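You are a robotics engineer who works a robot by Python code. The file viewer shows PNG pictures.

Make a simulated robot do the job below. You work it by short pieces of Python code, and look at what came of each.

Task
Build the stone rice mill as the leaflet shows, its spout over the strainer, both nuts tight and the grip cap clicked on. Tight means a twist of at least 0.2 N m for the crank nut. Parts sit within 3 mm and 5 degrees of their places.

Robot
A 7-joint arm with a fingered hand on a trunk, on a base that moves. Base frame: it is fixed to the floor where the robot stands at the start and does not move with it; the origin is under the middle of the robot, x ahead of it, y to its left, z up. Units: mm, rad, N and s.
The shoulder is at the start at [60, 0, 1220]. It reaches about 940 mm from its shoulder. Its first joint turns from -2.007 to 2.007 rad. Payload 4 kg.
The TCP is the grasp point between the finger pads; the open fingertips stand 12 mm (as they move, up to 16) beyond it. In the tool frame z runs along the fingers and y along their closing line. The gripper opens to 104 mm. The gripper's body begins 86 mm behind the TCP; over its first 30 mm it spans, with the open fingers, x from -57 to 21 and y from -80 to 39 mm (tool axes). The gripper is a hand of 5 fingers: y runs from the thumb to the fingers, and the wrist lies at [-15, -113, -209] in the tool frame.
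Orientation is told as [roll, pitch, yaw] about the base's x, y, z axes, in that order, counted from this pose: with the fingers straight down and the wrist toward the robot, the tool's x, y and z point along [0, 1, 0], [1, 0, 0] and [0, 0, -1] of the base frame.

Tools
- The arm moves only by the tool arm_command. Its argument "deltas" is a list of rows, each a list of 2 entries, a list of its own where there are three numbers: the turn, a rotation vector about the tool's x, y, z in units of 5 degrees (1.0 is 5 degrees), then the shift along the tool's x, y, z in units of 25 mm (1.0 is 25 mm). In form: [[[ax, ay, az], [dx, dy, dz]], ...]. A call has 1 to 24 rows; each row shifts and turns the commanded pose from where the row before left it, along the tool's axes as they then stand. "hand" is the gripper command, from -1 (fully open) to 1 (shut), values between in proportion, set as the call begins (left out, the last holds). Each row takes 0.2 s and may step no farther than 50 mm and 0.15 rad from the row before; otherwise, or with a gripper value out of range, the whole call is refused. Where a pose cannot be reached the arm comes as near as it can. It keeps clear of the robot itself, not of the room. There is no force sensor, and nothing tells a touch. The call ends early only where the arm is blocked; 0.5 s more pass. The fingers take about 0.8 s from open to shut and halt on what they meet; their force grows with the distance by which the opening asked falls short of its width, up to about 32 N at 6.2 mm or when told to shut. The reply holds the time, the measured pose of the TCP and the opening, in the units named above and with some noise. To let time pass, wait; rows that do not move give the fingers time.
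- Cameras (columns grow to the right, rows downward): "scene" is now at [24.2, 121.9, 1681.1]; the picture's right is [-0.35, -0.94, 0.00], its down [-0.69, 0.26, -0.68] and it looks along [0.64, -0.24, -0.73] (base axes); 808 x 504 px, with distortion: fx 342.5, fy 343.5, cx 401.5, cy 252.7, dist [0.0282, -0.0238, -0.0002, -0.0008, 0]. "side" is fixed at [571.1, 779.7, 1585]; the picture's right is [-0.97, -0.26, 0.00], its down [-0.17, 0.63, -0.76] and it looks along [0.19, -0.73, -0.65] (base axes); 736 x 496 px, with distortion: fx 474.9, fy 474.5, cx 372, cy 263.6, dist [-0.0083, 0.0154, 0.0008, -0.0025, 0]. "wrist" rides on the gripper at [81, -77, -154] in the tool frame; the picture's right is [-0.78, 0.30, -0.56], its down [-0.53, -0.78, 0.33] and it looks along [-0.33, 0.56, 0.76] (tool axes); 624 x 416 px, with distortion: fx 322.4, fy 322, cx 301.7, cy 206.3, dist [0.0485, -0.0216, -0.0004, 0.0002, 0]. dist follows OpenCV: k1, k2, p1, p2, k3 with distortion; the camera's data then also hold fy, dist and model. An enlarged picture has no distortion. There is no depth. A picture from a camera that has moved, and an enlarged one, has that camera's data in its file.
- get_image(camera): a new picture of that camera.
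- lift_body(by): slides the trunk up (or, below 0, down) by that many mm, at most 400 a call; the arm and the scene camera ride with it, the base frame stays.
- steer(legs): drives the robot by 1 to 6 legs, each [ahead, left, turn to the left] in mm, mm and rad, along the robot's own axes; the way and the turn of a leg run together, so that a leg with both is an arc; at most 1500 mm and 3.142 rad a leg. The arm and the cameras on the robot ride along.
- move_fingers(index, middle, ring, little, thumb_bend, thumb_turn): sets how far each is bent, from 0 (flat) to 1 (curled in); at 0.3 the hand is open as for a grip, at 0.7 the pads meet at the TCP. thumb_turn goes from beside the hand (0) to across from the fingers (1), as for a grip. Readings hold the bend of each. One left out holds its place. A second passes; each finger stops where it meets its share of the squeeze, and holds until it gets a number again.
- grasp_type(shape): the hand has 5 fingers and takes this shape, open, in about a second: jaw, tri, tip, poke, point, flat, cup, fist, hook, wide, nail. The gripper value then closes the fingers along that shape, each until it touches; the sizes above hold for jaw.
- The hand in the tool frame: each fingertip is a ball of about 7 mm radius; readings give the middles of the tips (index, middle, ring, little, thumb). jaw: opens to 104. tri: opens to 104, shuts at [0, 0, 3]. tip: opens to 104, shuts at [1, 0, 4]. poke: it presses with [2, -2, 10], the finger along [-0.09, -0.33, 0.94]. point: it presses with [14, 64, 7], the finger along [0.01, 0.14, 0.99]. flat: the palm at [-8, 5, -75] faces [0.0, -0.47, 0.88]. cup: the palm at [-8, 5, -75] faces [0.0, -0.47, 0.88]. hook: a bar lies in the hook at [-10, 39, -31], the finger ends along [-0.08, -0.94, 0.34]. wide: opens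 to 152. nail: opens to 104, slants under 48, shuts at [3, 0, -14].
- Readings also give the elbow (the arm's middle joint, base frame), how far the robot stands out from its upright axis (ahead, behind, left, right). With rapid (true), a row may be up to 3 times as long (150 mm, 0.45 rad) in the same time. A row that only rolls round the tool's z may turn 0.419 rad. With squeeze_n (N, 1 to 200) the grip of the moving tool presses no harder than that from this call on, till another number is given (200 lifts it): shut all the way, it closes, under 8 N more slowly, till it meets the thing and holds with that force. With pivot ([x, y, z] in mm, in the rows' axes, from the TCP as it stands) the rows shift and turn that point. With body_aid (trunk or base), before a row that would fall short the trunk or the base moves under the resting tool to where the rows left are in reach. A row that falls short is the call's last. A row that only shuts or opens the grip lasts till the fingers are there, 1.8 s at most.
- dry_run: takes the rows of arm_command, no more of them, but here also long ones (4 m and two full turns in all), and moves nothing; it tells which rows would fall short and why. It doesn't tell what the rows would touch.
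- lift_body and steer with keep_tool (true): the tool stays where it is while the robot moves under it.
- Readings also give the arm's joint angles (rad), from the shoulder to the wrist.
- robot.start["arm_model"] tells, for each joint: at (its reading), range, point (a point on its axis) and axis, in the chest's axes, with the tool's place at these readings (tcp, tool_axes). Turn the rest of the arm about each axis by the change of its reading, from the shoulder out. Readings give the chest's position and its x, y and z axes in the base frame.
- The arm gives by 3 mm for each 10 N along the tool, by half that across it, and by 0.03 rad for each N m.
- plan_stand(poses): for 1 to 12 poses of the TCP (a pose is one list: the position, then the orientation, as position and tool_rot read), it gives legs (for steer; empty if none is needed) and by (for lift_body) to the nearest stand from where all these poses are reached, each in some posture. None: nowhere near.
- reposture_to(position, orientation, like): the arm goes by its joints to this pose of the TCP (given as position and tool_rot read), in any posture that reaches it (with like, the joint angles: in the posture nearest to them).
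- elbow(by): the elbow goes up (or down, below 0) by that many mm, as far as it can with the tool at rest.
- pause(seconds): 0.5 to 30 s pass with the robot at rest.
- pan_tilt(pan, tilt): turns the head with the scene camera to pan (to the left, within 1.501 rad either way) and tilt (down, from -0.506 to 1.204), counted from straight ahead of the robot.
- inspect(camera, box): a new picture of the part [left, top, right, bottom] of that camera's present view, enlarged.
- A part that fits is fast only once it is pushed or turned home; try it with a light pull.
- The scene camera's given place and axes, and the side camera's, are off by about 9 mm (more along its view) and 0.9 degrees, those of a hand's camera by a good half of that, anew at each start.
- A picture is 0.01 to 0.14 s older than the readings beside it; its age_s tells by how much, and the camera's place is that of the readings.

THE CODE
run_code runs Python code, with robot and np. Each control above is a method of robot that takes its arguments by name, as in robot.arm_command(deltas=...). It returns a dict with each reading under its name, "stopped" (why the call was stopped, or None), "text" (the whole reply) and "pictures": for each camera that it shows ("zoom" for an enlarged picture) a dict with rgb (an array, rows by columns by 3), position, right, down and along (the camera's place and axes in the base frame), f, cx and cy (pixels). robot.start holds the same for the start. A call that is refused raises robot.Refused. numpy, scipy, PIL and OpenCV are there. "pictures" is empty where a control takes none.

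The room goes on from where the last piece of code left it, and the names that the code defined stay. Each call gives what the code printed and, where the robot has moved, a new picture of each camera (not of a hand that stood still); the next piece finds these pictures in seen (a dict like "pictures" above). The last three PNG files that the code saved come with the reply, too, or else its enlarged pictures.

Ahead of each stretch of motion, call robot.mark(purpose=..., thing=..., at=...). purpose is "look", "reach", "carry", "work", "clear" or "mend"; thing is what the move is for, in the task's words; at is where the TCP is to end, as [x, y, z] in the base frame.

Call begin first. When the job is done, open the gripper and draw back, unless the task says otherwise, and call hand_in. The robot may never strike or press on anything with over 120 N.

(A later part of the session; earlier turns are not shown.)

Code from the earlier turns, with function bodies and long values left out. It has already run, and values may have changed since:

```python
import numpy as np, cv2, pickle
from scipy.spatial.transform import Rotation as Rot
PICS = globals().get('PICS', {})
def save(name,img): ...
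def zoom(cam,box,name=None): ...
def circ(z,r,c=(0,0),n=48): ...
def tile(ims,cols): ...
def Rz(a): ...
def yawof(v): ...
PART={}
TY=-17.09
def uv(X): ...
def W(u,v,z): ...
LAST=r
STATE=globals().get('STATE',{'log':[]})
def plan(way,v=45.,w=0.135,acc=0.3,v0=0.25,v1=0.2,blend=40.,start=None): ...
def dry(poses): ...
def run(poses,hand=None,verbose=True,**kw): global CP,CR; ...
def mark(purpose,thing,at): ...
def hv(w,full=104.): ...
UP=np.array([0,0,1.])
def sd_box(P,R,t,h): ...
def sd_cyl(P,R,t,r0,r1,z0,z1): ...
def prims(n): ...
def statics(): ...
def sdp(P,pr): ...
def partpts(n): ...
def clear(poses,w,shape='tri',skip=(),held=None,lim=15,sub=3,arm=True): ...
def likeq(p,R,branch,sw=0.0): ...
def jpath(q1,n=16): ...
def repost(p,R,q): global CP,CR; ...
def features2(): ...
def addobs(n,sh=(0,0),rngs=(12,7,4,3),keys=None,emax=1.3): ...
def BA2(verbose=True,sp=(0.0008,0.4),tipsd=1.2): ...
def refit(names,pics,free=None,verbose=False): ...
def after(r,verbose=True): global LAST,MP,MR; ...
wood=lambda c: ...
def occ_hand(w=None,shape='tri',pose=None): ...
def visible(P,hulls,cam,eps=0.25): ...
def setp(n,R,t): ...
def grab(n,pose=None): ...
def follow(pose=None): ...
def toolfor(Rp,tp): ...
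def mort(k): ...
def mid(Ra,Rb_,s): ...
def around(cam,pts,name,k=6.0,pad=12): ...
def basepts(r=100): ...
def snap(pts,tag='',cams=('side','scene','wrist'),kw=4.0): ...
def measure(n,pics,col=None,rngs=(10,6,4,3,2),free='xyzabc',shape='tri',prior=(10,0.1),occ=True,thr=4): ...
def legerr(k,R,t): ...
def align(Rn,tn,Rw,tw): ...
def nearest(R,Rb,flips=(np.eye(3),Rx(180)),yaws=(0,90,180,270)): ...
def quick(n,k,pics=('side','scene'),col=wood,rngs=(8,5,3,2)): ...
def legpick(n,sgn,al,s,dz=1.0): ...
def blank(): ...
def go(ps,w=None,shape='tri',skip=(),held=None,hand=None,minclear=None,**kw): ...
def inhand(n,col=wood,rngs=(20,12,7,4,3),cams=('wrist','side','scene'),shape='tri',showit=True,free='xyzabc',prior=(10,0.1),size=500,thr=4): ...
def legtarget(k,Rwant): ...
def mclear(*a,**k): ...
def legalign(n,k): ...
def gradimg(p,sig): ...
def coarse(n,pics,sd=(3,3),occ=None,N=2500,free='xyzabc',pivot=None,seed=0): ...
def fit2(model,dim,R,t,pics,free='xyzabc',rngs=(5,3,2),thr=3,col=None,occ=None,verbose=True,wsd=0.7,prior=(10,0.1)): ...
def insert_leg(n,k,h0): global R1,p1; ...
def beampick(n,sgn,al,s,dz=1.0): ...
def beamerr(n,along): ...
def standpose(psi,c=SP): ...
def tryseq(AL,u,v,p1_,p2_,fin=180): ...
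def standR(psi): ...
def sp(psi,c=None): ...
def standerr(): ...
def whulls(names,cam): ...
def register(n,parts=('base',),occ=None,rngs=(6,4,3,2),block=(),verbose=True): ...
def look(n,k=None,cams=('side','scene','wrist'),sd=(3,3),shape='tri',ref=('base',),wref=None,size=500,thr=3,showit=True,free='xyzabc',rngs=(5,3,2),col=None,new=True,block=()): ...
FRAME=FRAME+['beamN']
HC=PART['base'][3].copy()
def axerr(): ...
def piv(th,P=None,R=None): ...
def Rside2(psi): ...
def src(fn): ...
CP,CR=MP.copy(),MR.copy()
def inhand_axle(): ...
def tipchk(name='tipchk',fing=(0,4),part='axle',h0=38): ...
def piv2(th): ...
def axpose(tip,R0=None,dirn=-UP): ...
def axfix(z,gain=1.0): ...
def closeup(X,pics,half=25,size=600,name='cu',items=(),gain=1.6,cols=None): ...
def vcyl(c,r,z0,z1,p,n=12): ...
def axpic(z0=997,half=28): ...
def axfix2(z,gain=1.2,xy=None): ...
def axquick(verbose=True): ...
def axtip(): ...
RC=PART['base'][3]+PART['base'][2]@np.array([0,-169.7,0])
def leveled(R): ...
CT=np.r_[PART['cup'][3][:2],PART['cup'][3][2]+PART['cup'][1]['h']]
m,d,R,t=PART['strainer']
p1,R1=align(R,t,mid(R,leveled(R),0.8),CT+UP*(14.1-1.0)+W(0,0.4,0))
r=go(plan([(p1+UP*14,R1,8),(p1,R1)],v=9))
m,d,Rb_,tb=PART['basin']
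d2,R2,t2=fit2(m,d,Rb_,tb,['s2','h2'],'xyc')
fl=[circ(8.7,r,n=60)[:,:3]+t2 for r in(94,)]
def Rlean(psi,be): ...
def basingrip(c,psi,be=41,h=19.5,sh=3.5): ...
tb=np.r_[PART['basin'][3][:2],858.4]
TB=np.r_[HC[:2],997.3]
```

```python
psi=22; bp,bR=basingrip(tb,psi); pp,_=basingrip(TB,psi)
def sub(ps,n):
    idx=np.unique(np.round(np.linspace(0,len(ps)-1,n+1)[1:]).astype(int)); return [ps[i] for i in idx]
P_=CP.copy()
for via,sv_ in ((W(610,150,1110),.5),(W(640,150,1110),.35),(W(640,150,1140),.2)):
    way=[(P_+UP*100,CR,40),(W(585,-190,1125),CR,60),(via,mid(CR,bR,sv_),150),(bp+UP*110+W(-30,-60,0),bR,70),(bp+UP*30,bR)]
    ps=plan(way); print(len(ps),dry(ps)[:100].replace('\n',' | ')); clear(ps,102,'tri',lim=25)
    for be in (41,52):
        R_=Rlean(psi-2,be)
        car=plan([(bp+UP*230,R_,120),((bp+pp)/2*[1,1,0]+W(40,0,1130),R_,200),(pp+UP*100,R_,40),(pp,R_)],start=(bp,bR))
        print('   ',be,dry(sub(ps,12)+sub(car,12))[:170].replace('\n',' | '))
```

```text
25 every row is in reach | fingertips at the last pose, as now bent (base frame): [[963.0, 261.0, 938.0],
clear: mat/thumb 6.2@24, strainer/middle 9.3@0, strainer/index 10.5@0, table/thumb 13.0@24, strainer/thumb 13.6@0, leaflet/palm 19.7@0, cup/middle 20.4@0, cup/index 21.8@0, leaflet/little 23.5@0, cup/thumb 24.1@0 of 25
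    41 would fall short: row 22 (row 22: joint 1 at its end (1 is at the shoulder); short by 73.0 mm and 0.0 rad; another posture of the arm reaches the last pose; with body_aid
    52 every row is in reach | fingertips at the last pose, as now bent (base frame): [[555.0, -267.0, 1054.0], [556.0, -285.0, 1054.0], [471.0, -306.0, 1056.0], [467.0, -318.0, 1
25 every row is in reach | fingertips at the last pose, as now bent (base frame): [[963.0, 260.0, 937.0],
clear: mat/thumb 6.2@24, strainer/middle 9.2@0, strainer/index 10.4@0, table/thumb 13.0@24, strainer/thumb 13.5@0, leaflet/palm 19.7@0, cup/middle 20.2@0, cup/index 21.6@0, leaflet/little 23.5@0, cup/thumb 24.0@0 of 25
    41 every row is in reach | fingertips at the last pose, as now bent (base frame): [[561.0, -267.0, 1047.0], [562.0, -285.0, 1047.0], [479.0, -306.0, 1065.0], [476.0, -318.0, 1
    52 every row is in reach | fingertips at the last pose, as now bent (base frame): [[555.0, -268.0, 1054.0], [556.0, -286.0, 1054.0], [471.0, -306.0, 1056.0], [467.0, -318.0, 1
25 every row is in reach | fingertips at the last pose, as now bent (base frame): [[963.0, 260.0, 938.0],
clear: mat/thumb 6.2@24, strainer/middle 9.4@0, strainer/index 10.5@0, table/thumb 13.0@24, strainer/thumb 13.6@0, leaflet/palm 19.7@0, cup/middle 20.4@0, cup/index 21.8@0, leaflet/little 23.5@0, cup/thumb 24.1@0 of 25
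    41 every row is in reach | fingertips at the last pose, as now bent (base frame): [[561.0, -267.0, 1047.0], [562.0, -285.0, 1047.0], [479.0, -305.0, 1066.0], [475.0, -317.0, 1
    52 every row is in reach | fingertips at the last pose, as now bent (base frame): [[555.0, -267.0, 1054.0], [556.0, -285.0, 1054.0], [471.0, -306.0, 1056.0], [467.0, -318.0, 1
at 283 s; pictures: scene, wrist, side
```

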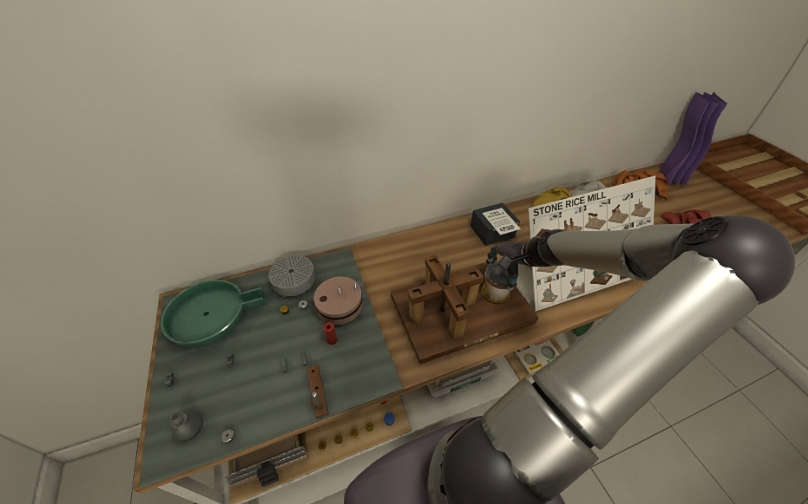

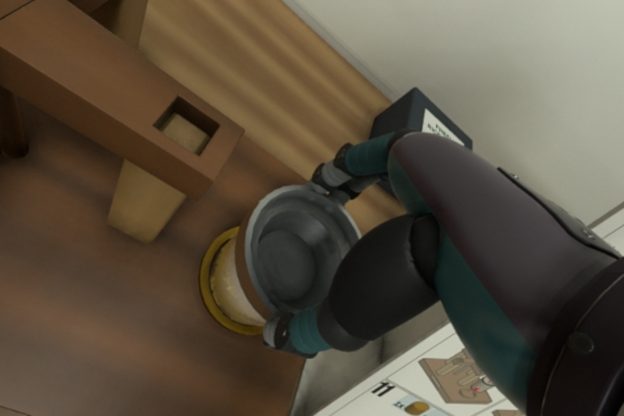

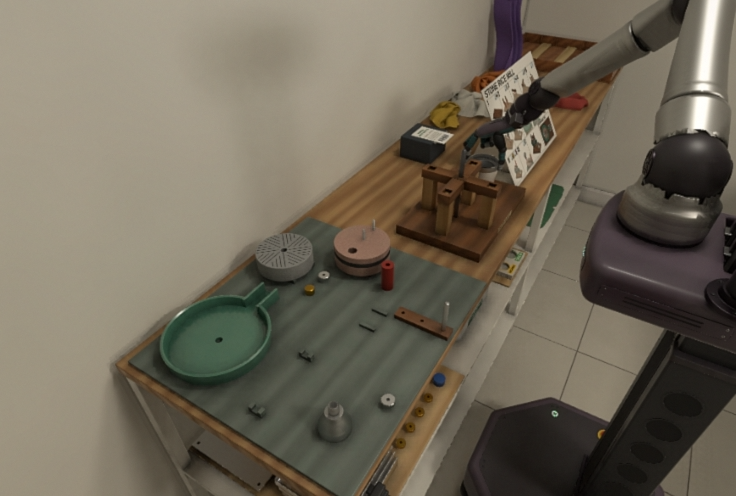

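```python
P_=CP-UP*1.8+W(0,-0.7,0)
r=run([(P_,CR)]); 
mark('clear','strainer',P_+UP*100); STATE['held']=None
r=run([(P_+UP*0.5,CR)],hand=-1.0,squeeze_n=200); print(r['fingertips'])
way=[(P_+UP*100,CR,40),(W(585,-190,1125),CR,60),(W(640,150,1110),mid(CR,bR,.35),150),(bp+UP*110+W(-30,-60,0),bR,70),(bp+UP*32+W(-3,-1,0),bR)]
ps=plan(way); tx=dry(ps); assert tx.startswith('every'),tx
mark('reach','basin',bp)
r=run(ps[:7],verbose=False); r=run(ps[7:],hand=hv(23,102)); print(r['fingertips'])
R2,t2=look('basin',sd=None,ref=None,free='xyc'); print(MR.T@(t2-MP))
R2,t2=look('strainer',cams=('side','scene'),sd=None,ref=FRAME,free='xyzab',block=('axle',),showit=False); print('strainer off',uv(t2-RC),'lean',np.degrees(uv(R2[:,2])[:2]))
R2,t2=look('cup',cams=('side','scene'),sd=None,ref=FRAME,free='xy',block=('axle',),showit=False,new=False); print('cup off',uv(t2-RC))
closeup(RC+UP*45,['s1','h1'],70,500,'cu',['strainer']);
```

```text
t 283.8 stopped None | tcp [ 673.3 -244.9  956.3] err [ 1.9  0.7 -0.3] [1.2 1.7 1. ] rot [-0.41 -0.06  0.09] | w 77.3 q [ 1.37  1.02  0.73  1.66 -0.21  0.25 -0.83] cz 1220.0
t 285.2 stopped None | tcp [ 673.4 -245.7  955.8] err [ 1.9 -0.2 -1.3] [ 1.4  0.7 -2.1] rot [ 0.06 -0.16 -0.01] | w 99.8 q [ 1.38  1.03  0.73  1.65 -0.21  0.26 -0.84] cz 1220.0
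[[8.4, 57.5, 2.9], [-9.0, 58.5, 4.0], [-24.5, -7.3, -56.8], [-35.6, -7.8, -61.7], [-0.7, -59.8, 0.5]]
t 292.5 stopped None | tcp [808.4 509.6 911.5] err [ 0.6  0.5 -3.2] [ 0.6  2.  -3.2] rot [-0.06  0.01  0.09] | w 23.1 q [-0.23  1.49  0.73  1.41  0.13 -1.13 -0.78] cz 1218.9
[[8.6, 19.4, 3.7], [-8.9, 18.3, 3.8], [-24.5, -7.3, -56.8], [-35.6, -7.8, -61.7], [-0.3, -19.7, 3.1]]
fit2 [902.8 547.3 858. ] [(278, 0.21), (271, 0.15), (123, 0.47)] cam shifts [[1.0, -1.1, -1.3], [1.4, 1.1, -1.3], [-0.2, -0.2, 0.4]]
[  3.04  41.69 107.05]
fit2 [ 673.7 -245.7  962.7] [(128, 0.2), (154, 0.25)] cam shifts [[3.4, -11.3, -6.1], [5.4, -5.2, -8.1]]
strainer off [-0.03 -0.61 84.17] lean [-0.04 -0.01]
fit2 [ 673.5 -246.4  880.6] [(69, 0.48), (114, 0.37)] cam shifts [[-2.7, 8.8, 5.4], [1.3, -1.3, -2.2]]
cup off [-0.21 -1.23  2.06]
at 292 s; pictures: scene, wrist, side, c560310.png, cu.png
```

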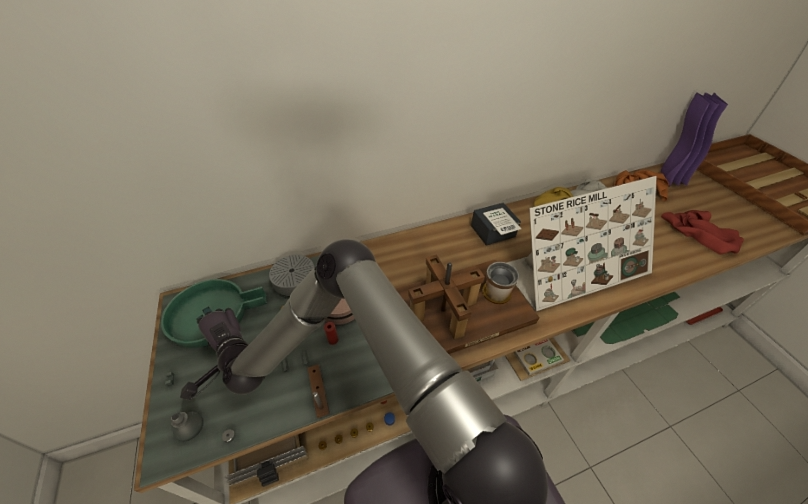

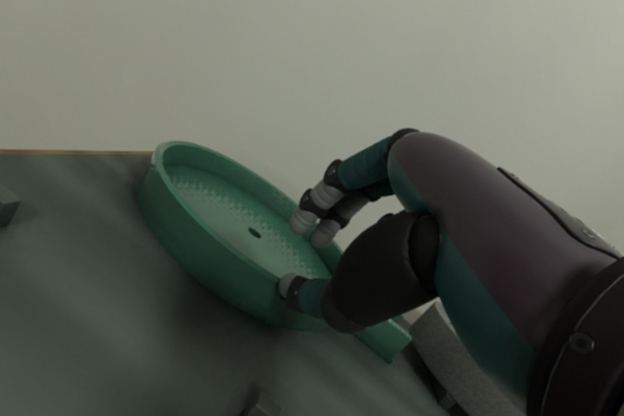

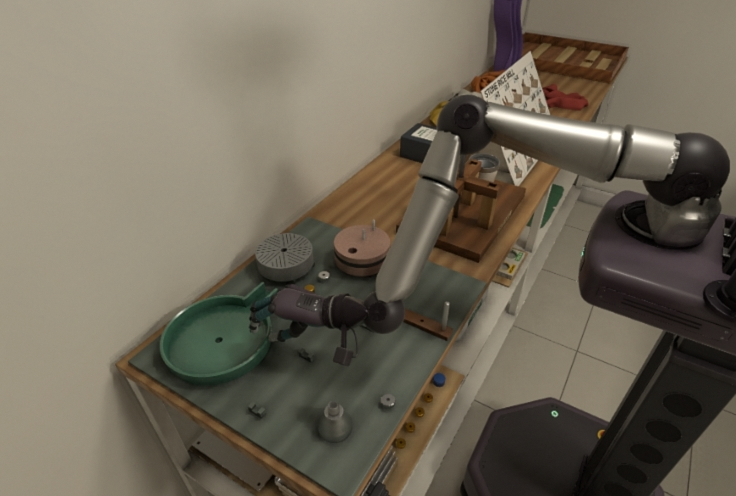

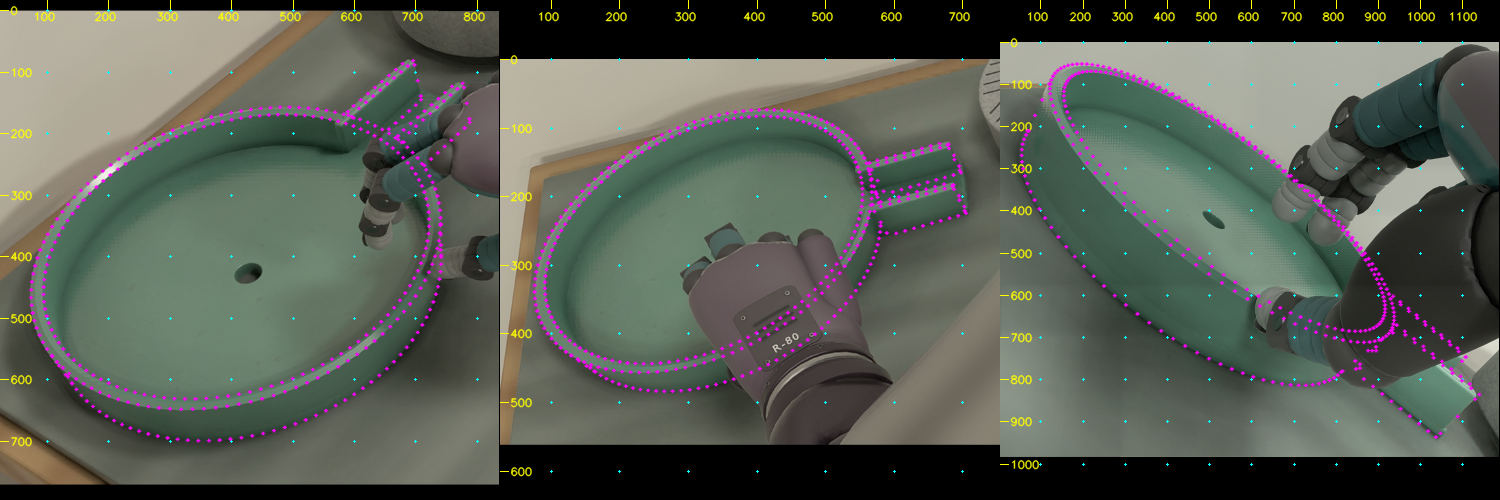

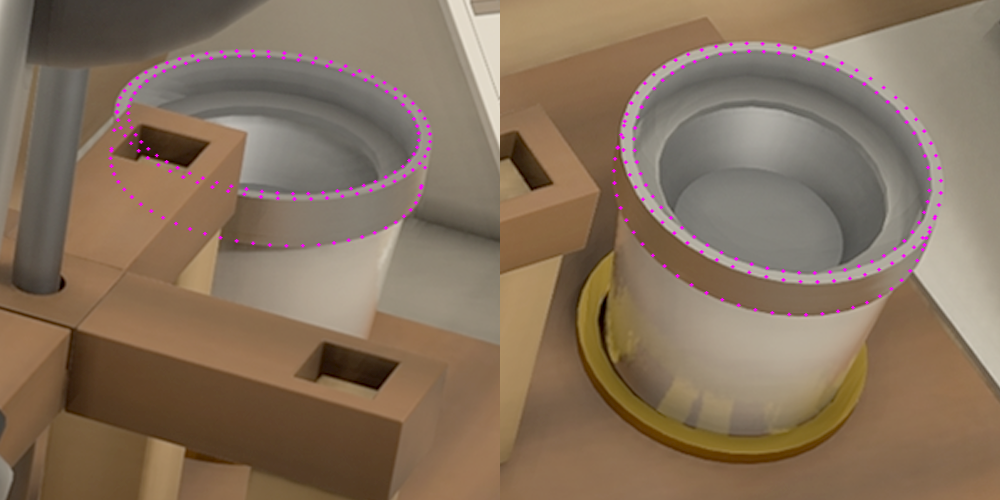

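```python
tb=np.r_[PART['basin'][3][:2],858.4]; bp,bR=basingrip(tb,22,h=20.0); e_=Rz(TY+22)@[1,0,0]; er=MP-CP
r=go(plan([(bp-er+UP*12-e_*2.5,CR,6),(bp-er,CR)],v=12)); print(r['fingertips'])
def tipsrel(part='basin'):
    m,d,R,t=PART[part]; L=(np.array(LAST['fingertips'])[[0,1,4]]@MR.T+MP-t)@R; print('   tips r,h:',np.c_[np.hypot(L[:,0],L[:,1]),L[:,2]].round(1).tolist())
tipsrel()
r=run([(CP,CR)],hand=1.0,squeeze_n=24); print(r['fingertips'])
R2,t2=look('basin',sd=None,ref=None,free='xyzabc',showit=False); tipsrel(); print('lean',np.degrees(uv(R2[:,2])[:2]))
tipchk(fing=(0,1,4),part=None,h0=50)
```

```text
t 293.9 stopped None | tcp [810.3 510.1 885.6] err [ 0.2  0.5 -0.8] [ 1.4  0.8 -2.8] rot [-0.11 -0.07  0.03] | w 23.1 q [-0.25  1.55  0.71  1.35  0.09 -1.12 -0.75] cz 1218.9
[[8.6, 19.4, 3.7], [-8.9, 18.3, 3.8], [-24.5, -7.3, -56.8], [-35.6, -7.8, -61.7], [-0.3, -19.7, 3.1]]
   tips r,h: [[82.8, 37.5], [84.2, 36.7], [112.6, 12.3]]
t 295.7 stopped None | tcp [811.8 508.2 884.5] err [ 1.7 -1.4 -1.9] [ 2.1 -1.8 -3.6] rot [-0.19  0.05 -0.12] | w 2.3 q [-0.25  1.55  0.71  1.35  0.1  -1.12 -0.75] cz 1218.9
[[12.9, 6.8, 3.4], [-10.3, 6.7, 3.4], [-24.8, -6.5, -62.5], [-35.9, -7.0, -68.7], [0.9, -9.5, 1.6]]
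fit2 [903.6 546.6 857. ] [(288, 0.21), (271, 0.13), (124, 0.17)] cam shifts [[1.3, -1.0, -1.6], [2.1, 1.1, -2.3], [-0.6, 0.2, -0.8]]
   tips r,h: [[92.3, 29.4], [93.3, 29.4], [105.6, 20.1]]
lean [-0.05  0.06]
at 296 s; pictures: scene, wrist, side, tipchk.png
```

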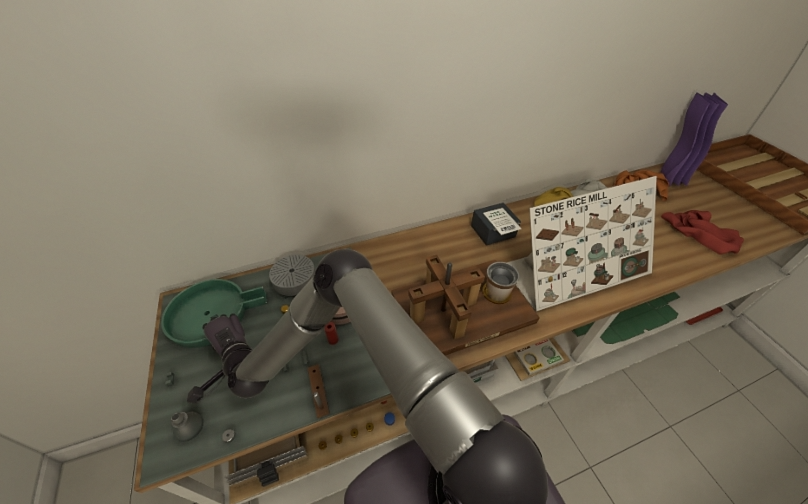

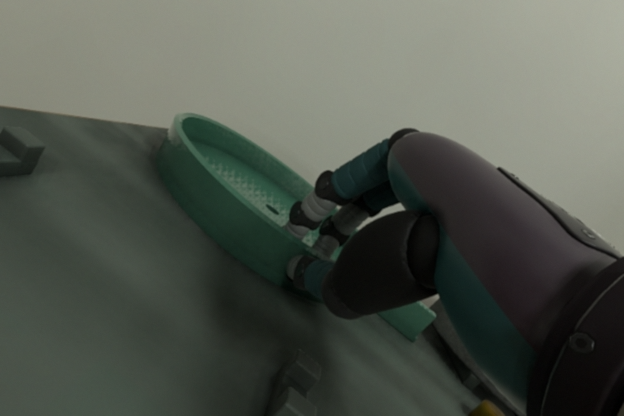

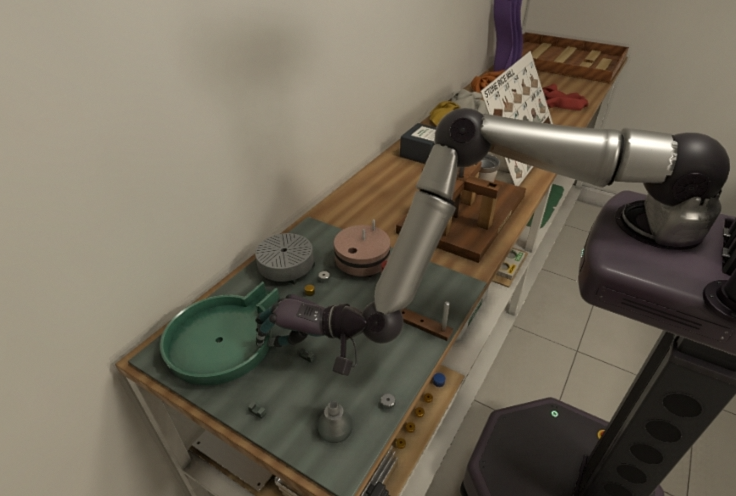

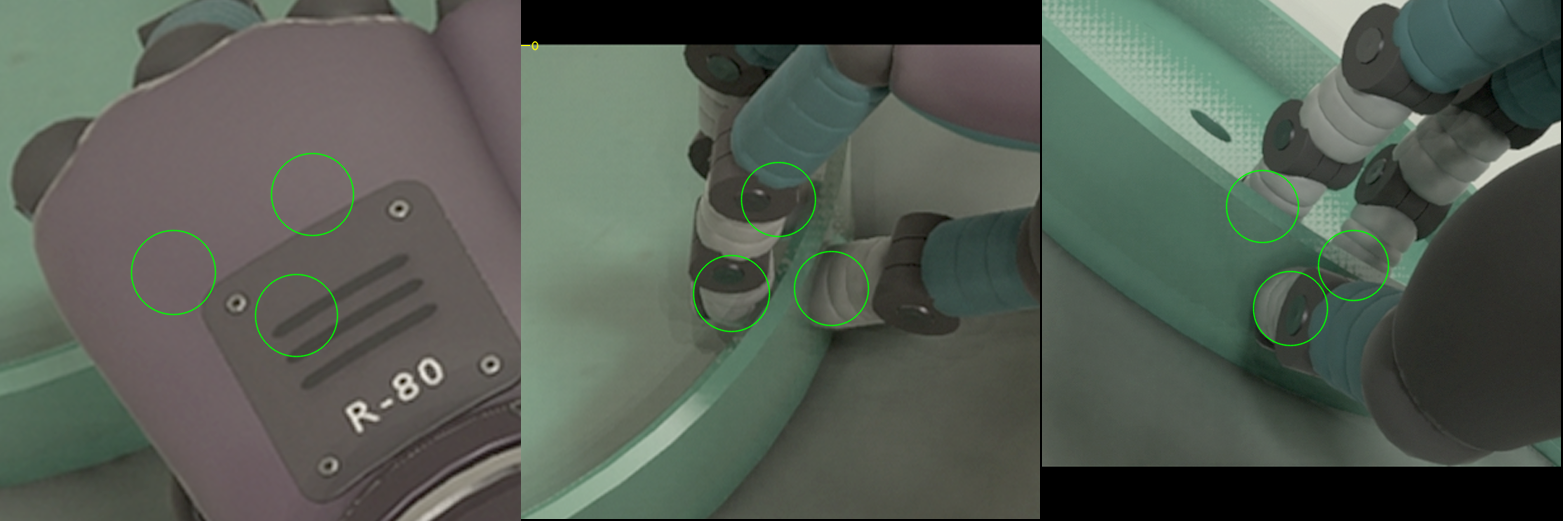

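```python
setp('basin',leveled(PART['basin'][2]),np.r_[PART['basin'][3][:2],858.0])
P_=CP-UP*5.8+e_*0.5
r=run([(CP,CR),((CP+P_)/2,CR),(P_,CR)],hand=hv(14,102)); print(r['fingertips']); tipsrel()
r=run([(CP,CR)],hand=1.0,squeeze_n=22); print(r['fingertips'])
R2,t2=look('basin',sd=None,ref=None,free='xyzabc',showit=False); tipsrel(); print('lean',np.degrees(uv(R2[:,2])[:2]))
tipchk(fing=(0,1,4),part=None,h0=50)
```

```text
t 297.6 stopped None | tcp [811.8 509.8 879.3] err [ 1.2 -0.1 -1.2] [ 1.9  1.5 -2.9] rot [-0.02 -0.08  0.09] | w 12.8 q [-0.26  1.56  0.7   1.33  0.09 -1.12 -0.74] cz 1218.9
[[8.9, 14.5, 3.5], [-9.3, 13.6, 4.5], [-24.9, -5.9, -54.6], [-36.0, -7.8, -62.2], [0.1, -14.7, 3.7]]
   tips r,h: [[85.8, 28.2], [86.5, 26.9], [107.5, 8.9]]
t 298.7 stopped None | tcp [811.4 509.  878.6] err [ 0.8 -0.9 -2. ] [ 1.3  0.3 -3.2] rot [-0.2   0.3  -0.11] | w 4.0 q [-0.26  1.56  0.7   1.33  0.1  -1.11 -0.74] cz 1218.9
[[8.5, 7.9, 4.6], [-7.5, 7.8, 5.0], [-24.8, -7.1, -57.1], [-35.8, -7.7, -64.7], [2.0, -9.0, 2.3]]
fit2 [903.4 547.1 857.1] [(288, 0.21), (269, 0.14), (95, 0.29)] cam shifts [[1.1, -0.9, -1.5], [2.4, 1.2, -2.5], [0.2, 0.1, -1.1]]
   tips r,h: [[90.5, 23.1], [91.1, 22.7], [104.8, 13.8]]
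lean [-0.02  0.12]
at 299 s; pictures: scene, wrist, side, tipchk.png
```

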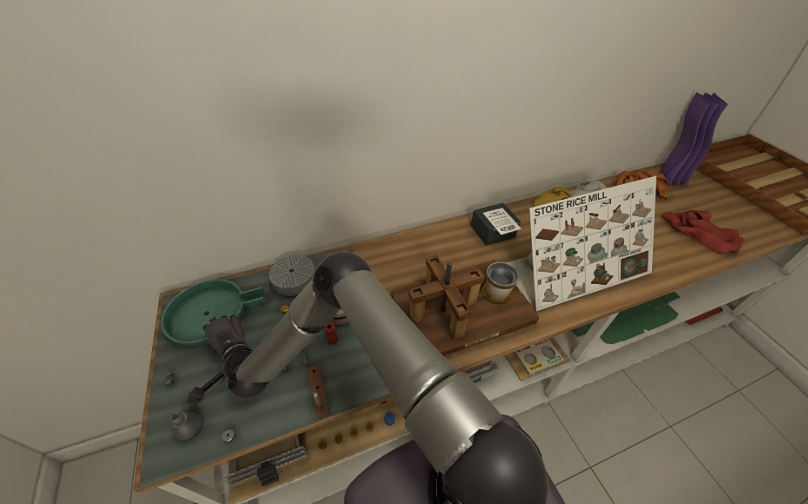

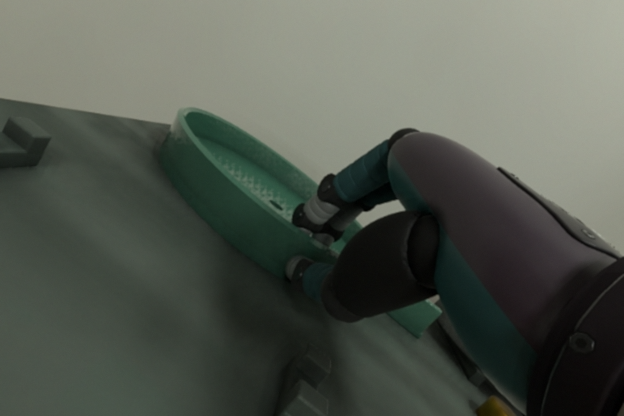

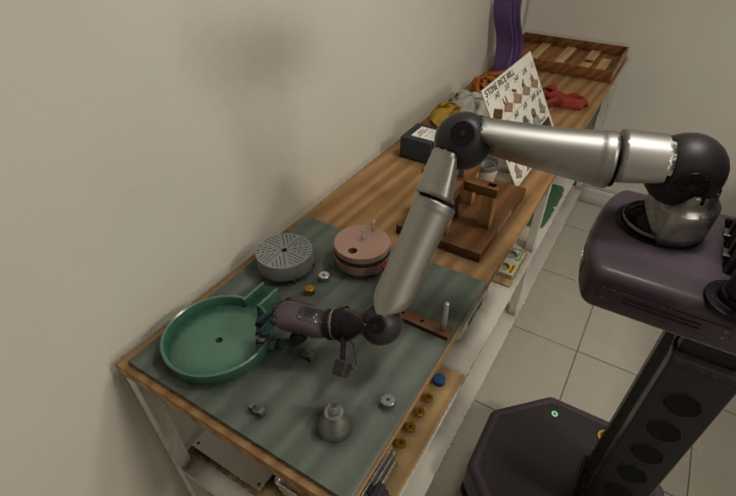

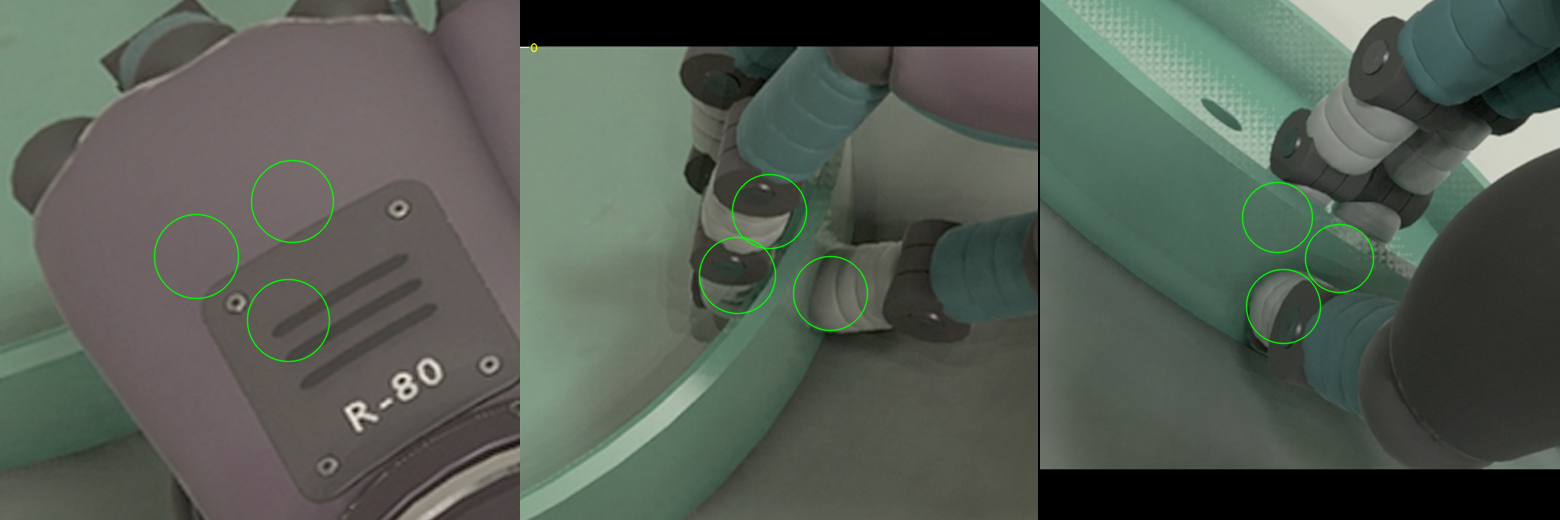

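```python
grab('basin'); mark('carry','basin',pp)
r=go(plan([(CP+UP*30,CR)],v=9)); print(r['fingertips'])
def bstate():
    m,d,R,t=PART['basin']; n=R[:,2]; print('   centre',uv(t).round(1),'sag(deg)',round(float(np.degrees(np.arcsin(n@e_))),1),'side',round(float(np.degrees(np.arcsin(n@np.cross(UP,e_)))),1),'yaw',round(yawof(uv(R[:,0])),1),'low z',round(float(partpts('basin')[:,2].min()-2),1)); tipsrel()
follow(); R2,t2=look('basin',sd=(2,4),ref=None); bstate()
```

```text
t 301.1 stopped None | tcp [811.1 510.  907.9] err [ 0.5  0.1 -2.6] [ 0.4  0.3 -1.9] rot [-0.29  0.24 -0.02] | w 3.0 q [-0.23  1.5   0.74  1.4   0.13 -1.12 -0.79] cz 1218.3
[[9.0, 8.4, 4.2], [-9.8, 8.1, 4.8], [-25.1, -3.2, -66.3], [-36.7, -5.7, -70.8], [-0.7, -10.9, 1.7]]
coarse [ -5.1   2.1 -14.3] [-3.6  7.1  3.2] score 1.496
fit2 [898.3 549.9 871.4] [(287, 0.24), (277, 0.14), (124, 0.3)] cam shifts [[1.5, -1.1, -1.9], [2.2, 1.1, -2.4], [3.1, 0.1, -1.5]]
   centre [898.3 549.9 871.4] sag(deg) 8.1 side 1.1 yaw -86.0 low z 857.0
   tips r,h: [[91.1, 26.3], [92.6, 25.3], [106.1, 13.3]]
at 301 s; pictures: scene, wrist, side, c561952.png
```

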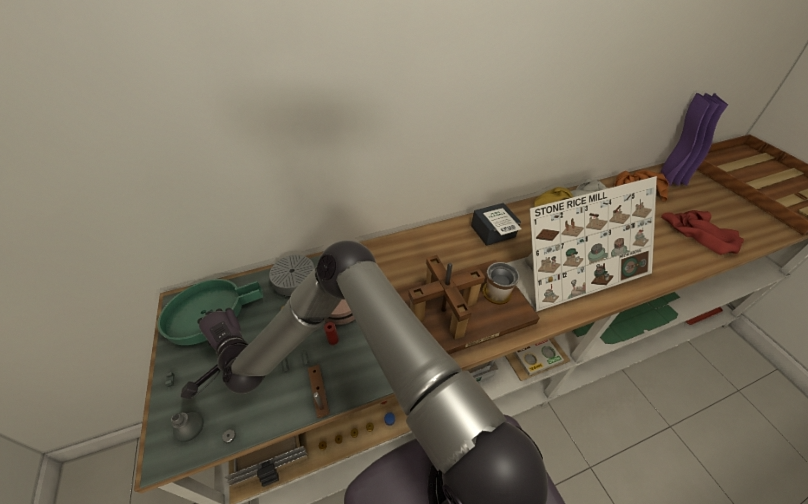

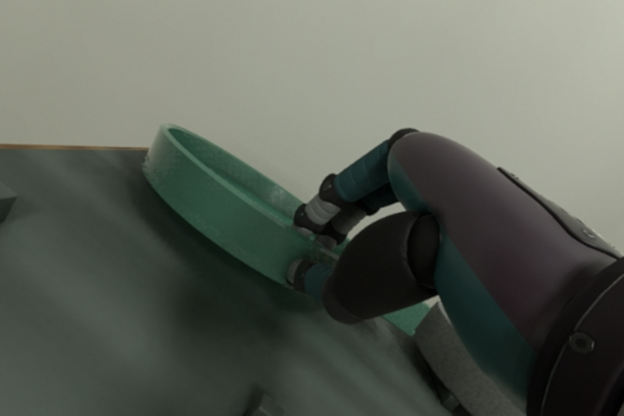

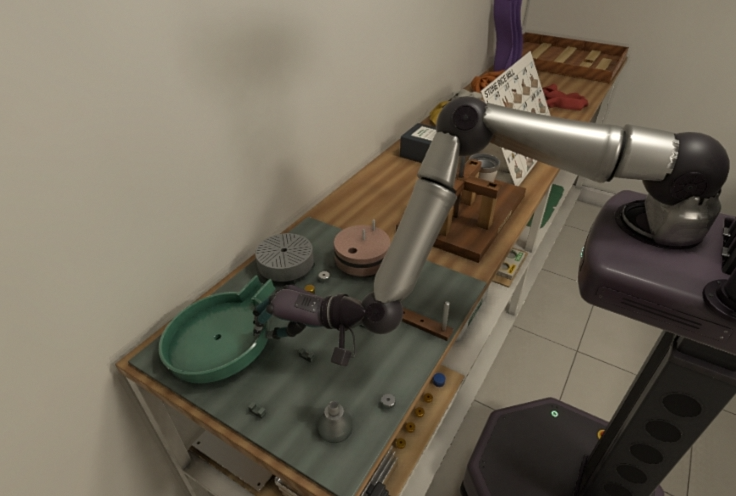

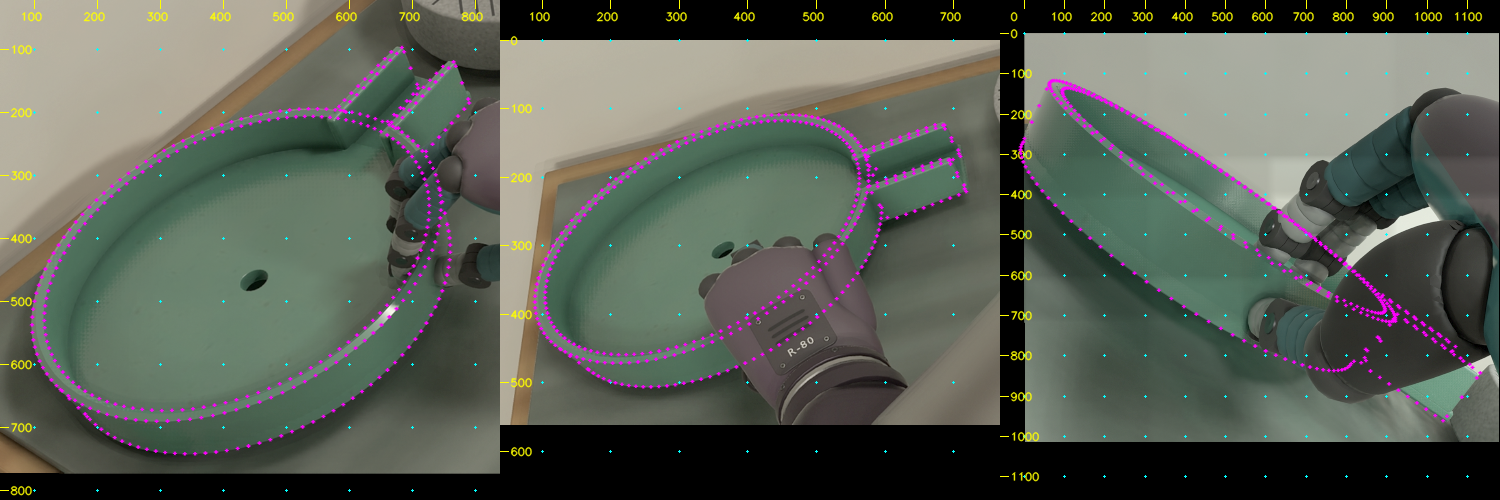

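```python
tg=np.cross(UP,e_)
def pitch(deg,lift=0,P=None,R=None):
    P=CP if P is None else P; R=CR if R is None else R
    c=P+R@np.array([0,0,3.]); D=Rot.from_rotvec(-tg*np.radians(deg)).as_matrix(); return c+D@(P-c)+UP*lift,D@R
p1,R1=pitch(10,2); print(uv(R1[:,2]))
clear([(p1,R1)],4,'tri',skip=('basin',),lim=30)
r=go(plan([(p1,R1)],v=9,w=0.045),hand=1.0,squeeze_n=30); print(r['fingertips'])
R2,t2=look('basin',sd=(2,3),ref=None,showit=False); bstate(); tipchk(fing=(0,1,4),part=None,h0=50)
```

```text
[ 0.73  0.27 -0.63]
clear: funnel/camera 23.8@0 of 1
t 302.9 stopped None | tcp [812.  510.3 911.4] err [ 1.7  0.6 -0.8] [ 0.4  1.1 -1.7] rot [-0.18  0.16 -0.08] | w 0.7 q [-0.26  1.57  0.69  1.36 -0.04 -1.29 -0.68] cz 1218.3
[[9.9, 8.0, 5.1], [-7.7, 7.7, 4.5], [-25.1, -3.2, -66.3], [-36.7, -5.7, -70.8], [-0.4, -10.1, 2.3]]
coarse [ 4.5  2.3 18.3] [ 3.8 -9.7  0. ] score 1.355
fit2 [902.7 552.1 890. ] [(285, 0.24), (283, 0.14), (83, 0.34)] cam shifts [[0.8, -0.5, -1.0], [2.0, 1.0, -2.3], [0.6, -0.0, 0.1]]
   centre [902.7 552.1 890. ] sag(deg) -2.2 side 1.4 yaw -86.7 low z 885.4
   tips r,h: [[89.6, 27.9], [91.7, 27.6], [104.0, 15.9]]
at 303 s; pictures: scene, wrist, side, tipchk.png
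```

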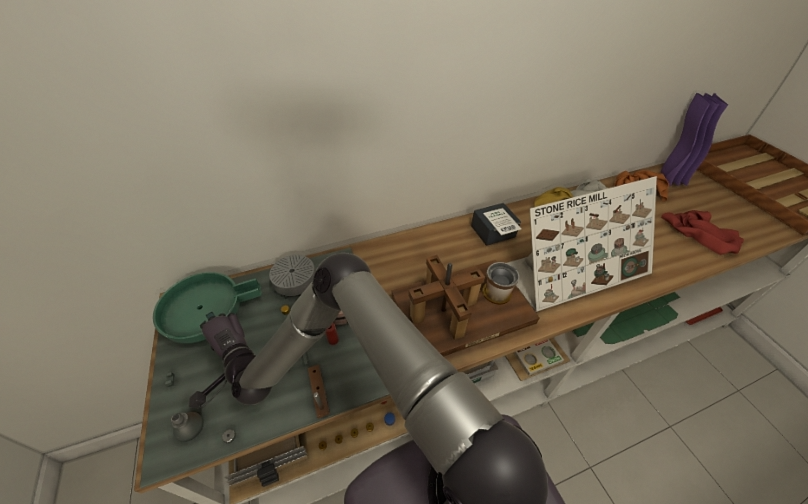

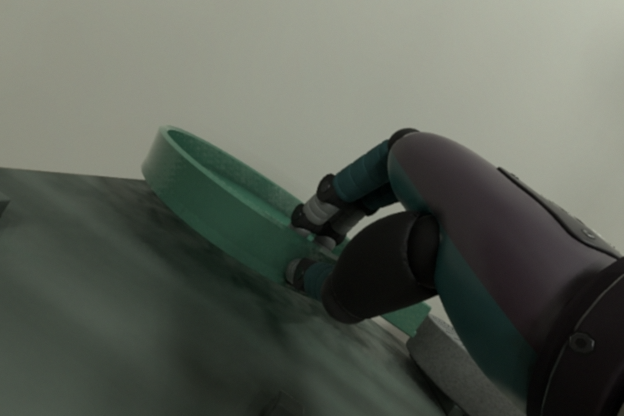

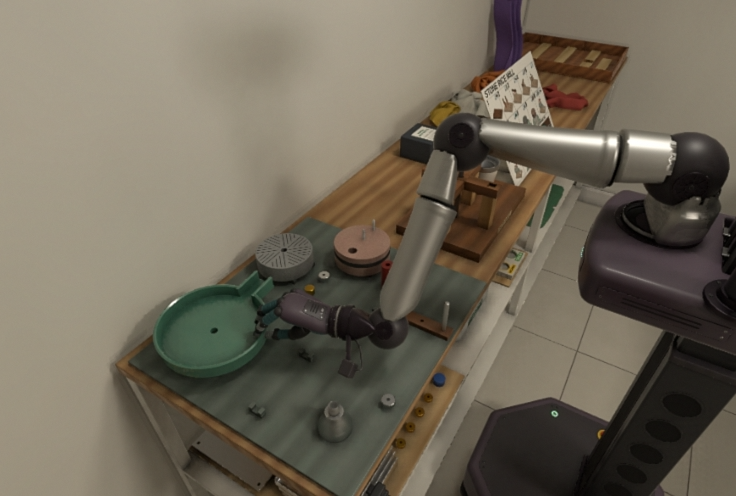

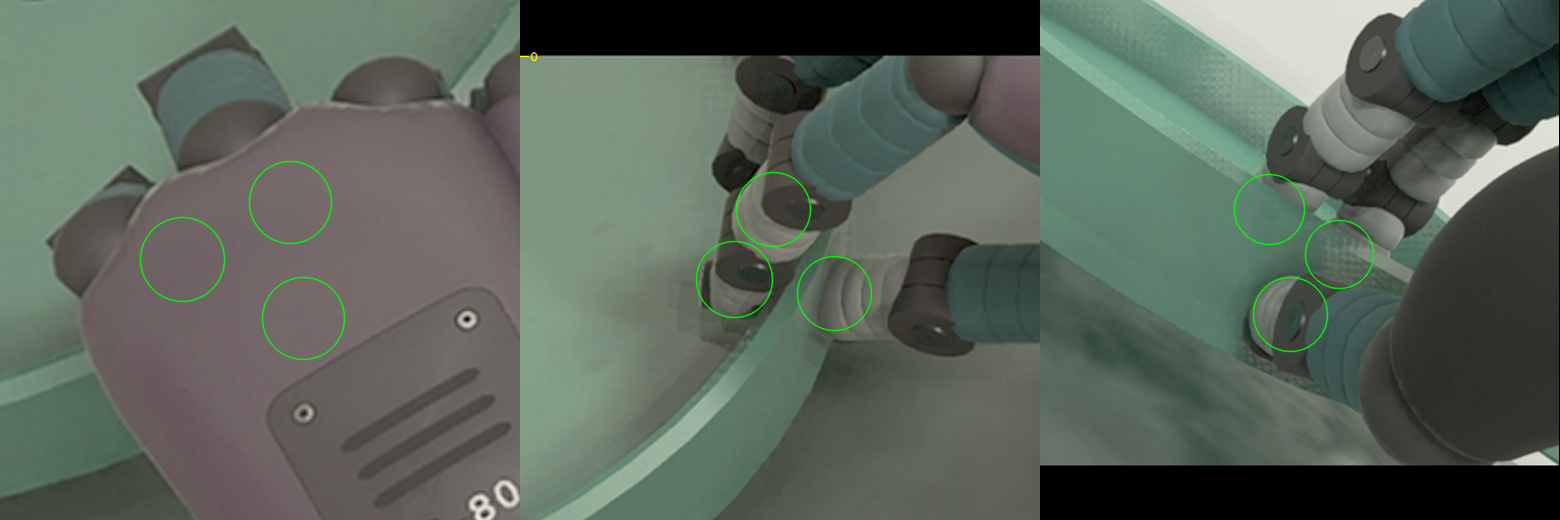

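```python
zoom('wrist',[120,100,400,320],'wa')
r=robot.pause(seconds=2.0); after(r); print(r['fingertips'])
zoom('wrist',[120,100,400,320],'wb')
R2,t2=look('basin',sd=None,ref=None,showit=False); bstate()
A_=PICS['wa']['rgb'].astype(float); B_=PICS['wb']['rgb'].astype(float)
save('dif',tile([A_.astype(np.uint8),np.clip(128+4*(B_-A_),0,255).astype(np.uint8)],2))
```

```text
t 304.9 stopped None | tcp [812.2 509.7 911.5] err [ 2.   0.  -0.6] [ 0.3  0.9 -1.2] rot [-0.31  0.03 -0.06] | w 1.2 q [-0.26  1.57  0.69  1.36 -0.04 -1.29 -0.68] cz 1218.3
[[6.3, 7.9, 5.6], [-7.7, 7.7, 4.5], [-25.1, -3.2, -66.3], [-36.7, -5.7, -70.8], [-0.4, -10.1, 2.3]]
fit2 [902.7 552.5 890.1] [(143, 0.52), (144, 0.46), (56, 0.4)] cam shifts [[-0.7, 0.5, 0.9], [1.2, 0.6, -1.4], [-1.2, -0.1, 0.2]]
   centre [902.7 552.5 890.1] sag(deg) -2.3 side 0.8 yaw -86.2 low z 885.7
   tips r,h: [[89.3, 27.7], [91.9, 28.1], [104.1, 16.3]]
at 305 s; pictures: scene, wrist, side, dif.png
```

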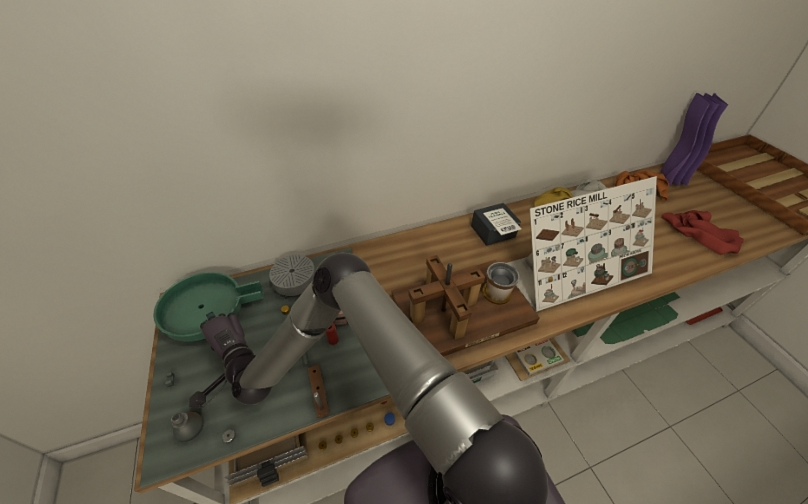

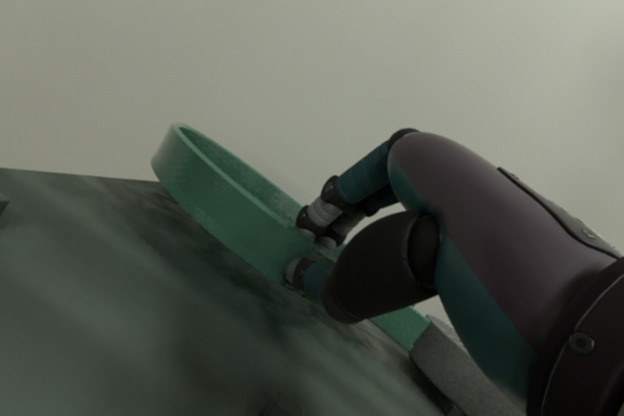

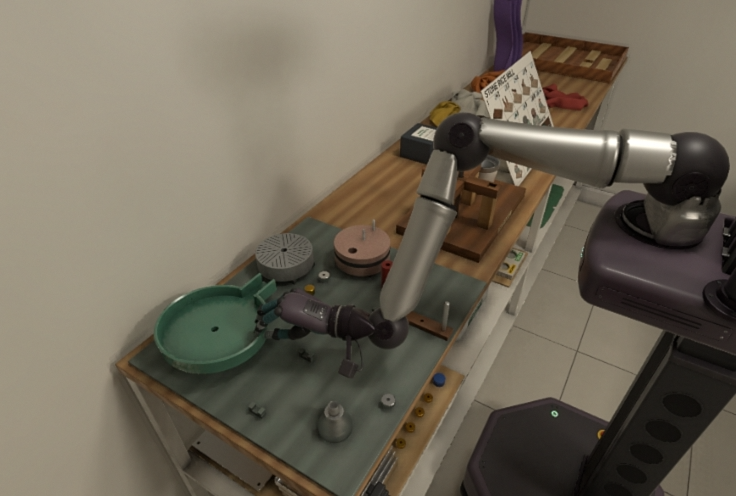

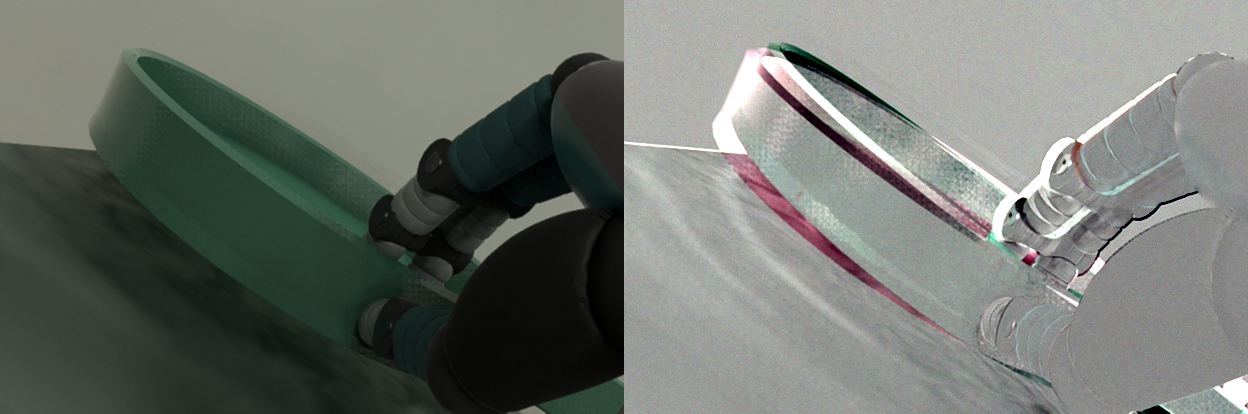

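```python
R2,t2=look('basin',sd=(2,3),ref=None,showit=False,new=False); bstate()
r=run([(CP,CR)],hand=1.0,squeeze_n=19); print(r['fingertips'])
R2,t2=look('basin',sd=(2,3),ref=None,showit=False); bstate()
r=robot.pause(seconds=1.5); after(r); print(r['fingertips'])
R2,t2=look('basin',sd=(2,3),ref=None,showit=False); bstate(); tipchk(fing=(0,1,4),part=None,h0=50)
```

```text
coarse [ 1.5 -3.3  0.1] [ 2.9  1.5 -2.7] score 1.413
fit2 [903.9 549.2 890.5] [(292, 0.28), (290, 0.17), (110, 0.57)] cam shifts [[1.5, -1.0, -2.0], [2.4, 1.0, -2.6], [0.4, 0.4, 0.1]]
   centre [903.9 549.2 890.5] sag(deg) -2.0 side -2.5 yaw -88.7 low z 881.8
   tips r,h: [[89.5, 26.7], [91.2, 27.8], [103.9, 15.6]]
t 306.6 stopped None | tcp [811.4 509.4 911.5] err [ 1.2 -0.3 -0.7] [ 0.8  0.4 -3.5] rot [-0.2  -0.24 -0.15] | w 0.0 q [-0.27  1.57  0.69  1.36 -0.04 -1.29 -0.68] cz 1219.2
[[9.0, 4.0, 4.3], [-9.3, 2.2, 3.6], [-25.4, -7.3, -56.2], [-36.1, -9.5, -62.3], [1.4, -6.9, 3.0]]
coarse [  0.4  -7.3 -17.6] [-8.2  5.9 -1.5] score 0.713
fit2 [904.3 541.6 873. ] [(116, 0.56), (168, 0.52), (57, 0.45)] cam shifts [[1.3, -0.8, -1.5], [-0.5, -0.3, 0.5], [-0.1, 0.3, 0.2]]
   centre [904.3 541.6 873. ] sag(deg) 6.5 side 2.7 yaw -89.8 low z 860.6
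   tips r,h: [[96.6, 28.9], [98.2, 26.8], [103.2, 20.0]]
t 308.1 stopped None | tcp [811.2 509.3 911.2] err [ 1.  -0.3 -1. ] [ 0.5  0.3 -3.8] rot [-0.23 -0.18 -0.15] | w 0.0 q [-0.26  1.57  0.69  1.36 -0.04 -1.29 -0.68] cz 1219.1
[[9.2, 2.3, 4.1], [-9.6, -2.0, 0.7], [-25.0, -6.3, -64.9], [-36.7, -5.9, -70.3], [0.1, 1.9, 0.1]]
coarse [-0.2 -0.7 -1.9] [-0.2 -1.6  0.8] score 0.779
fit2 [903.5 540.8 871.6] [(145, 0.51), (176, 0.54), (57, 0.47)] cam shifts [[2.6, -1.5, -2.9], [-2.3, -1.1, 2.3], [-0.9, -0.2, 0.8]]
   centre [903.5 540.8 871.6] sag(deg) 4.8 side 3.3 yaw -88.7 low z 861.2
   tips r,h: [[96.2, 31.6], [101.4, 28.8], [99.3, 33.0]]
at 308 s; pictures: scene, wrist, side, tipchk.png
```

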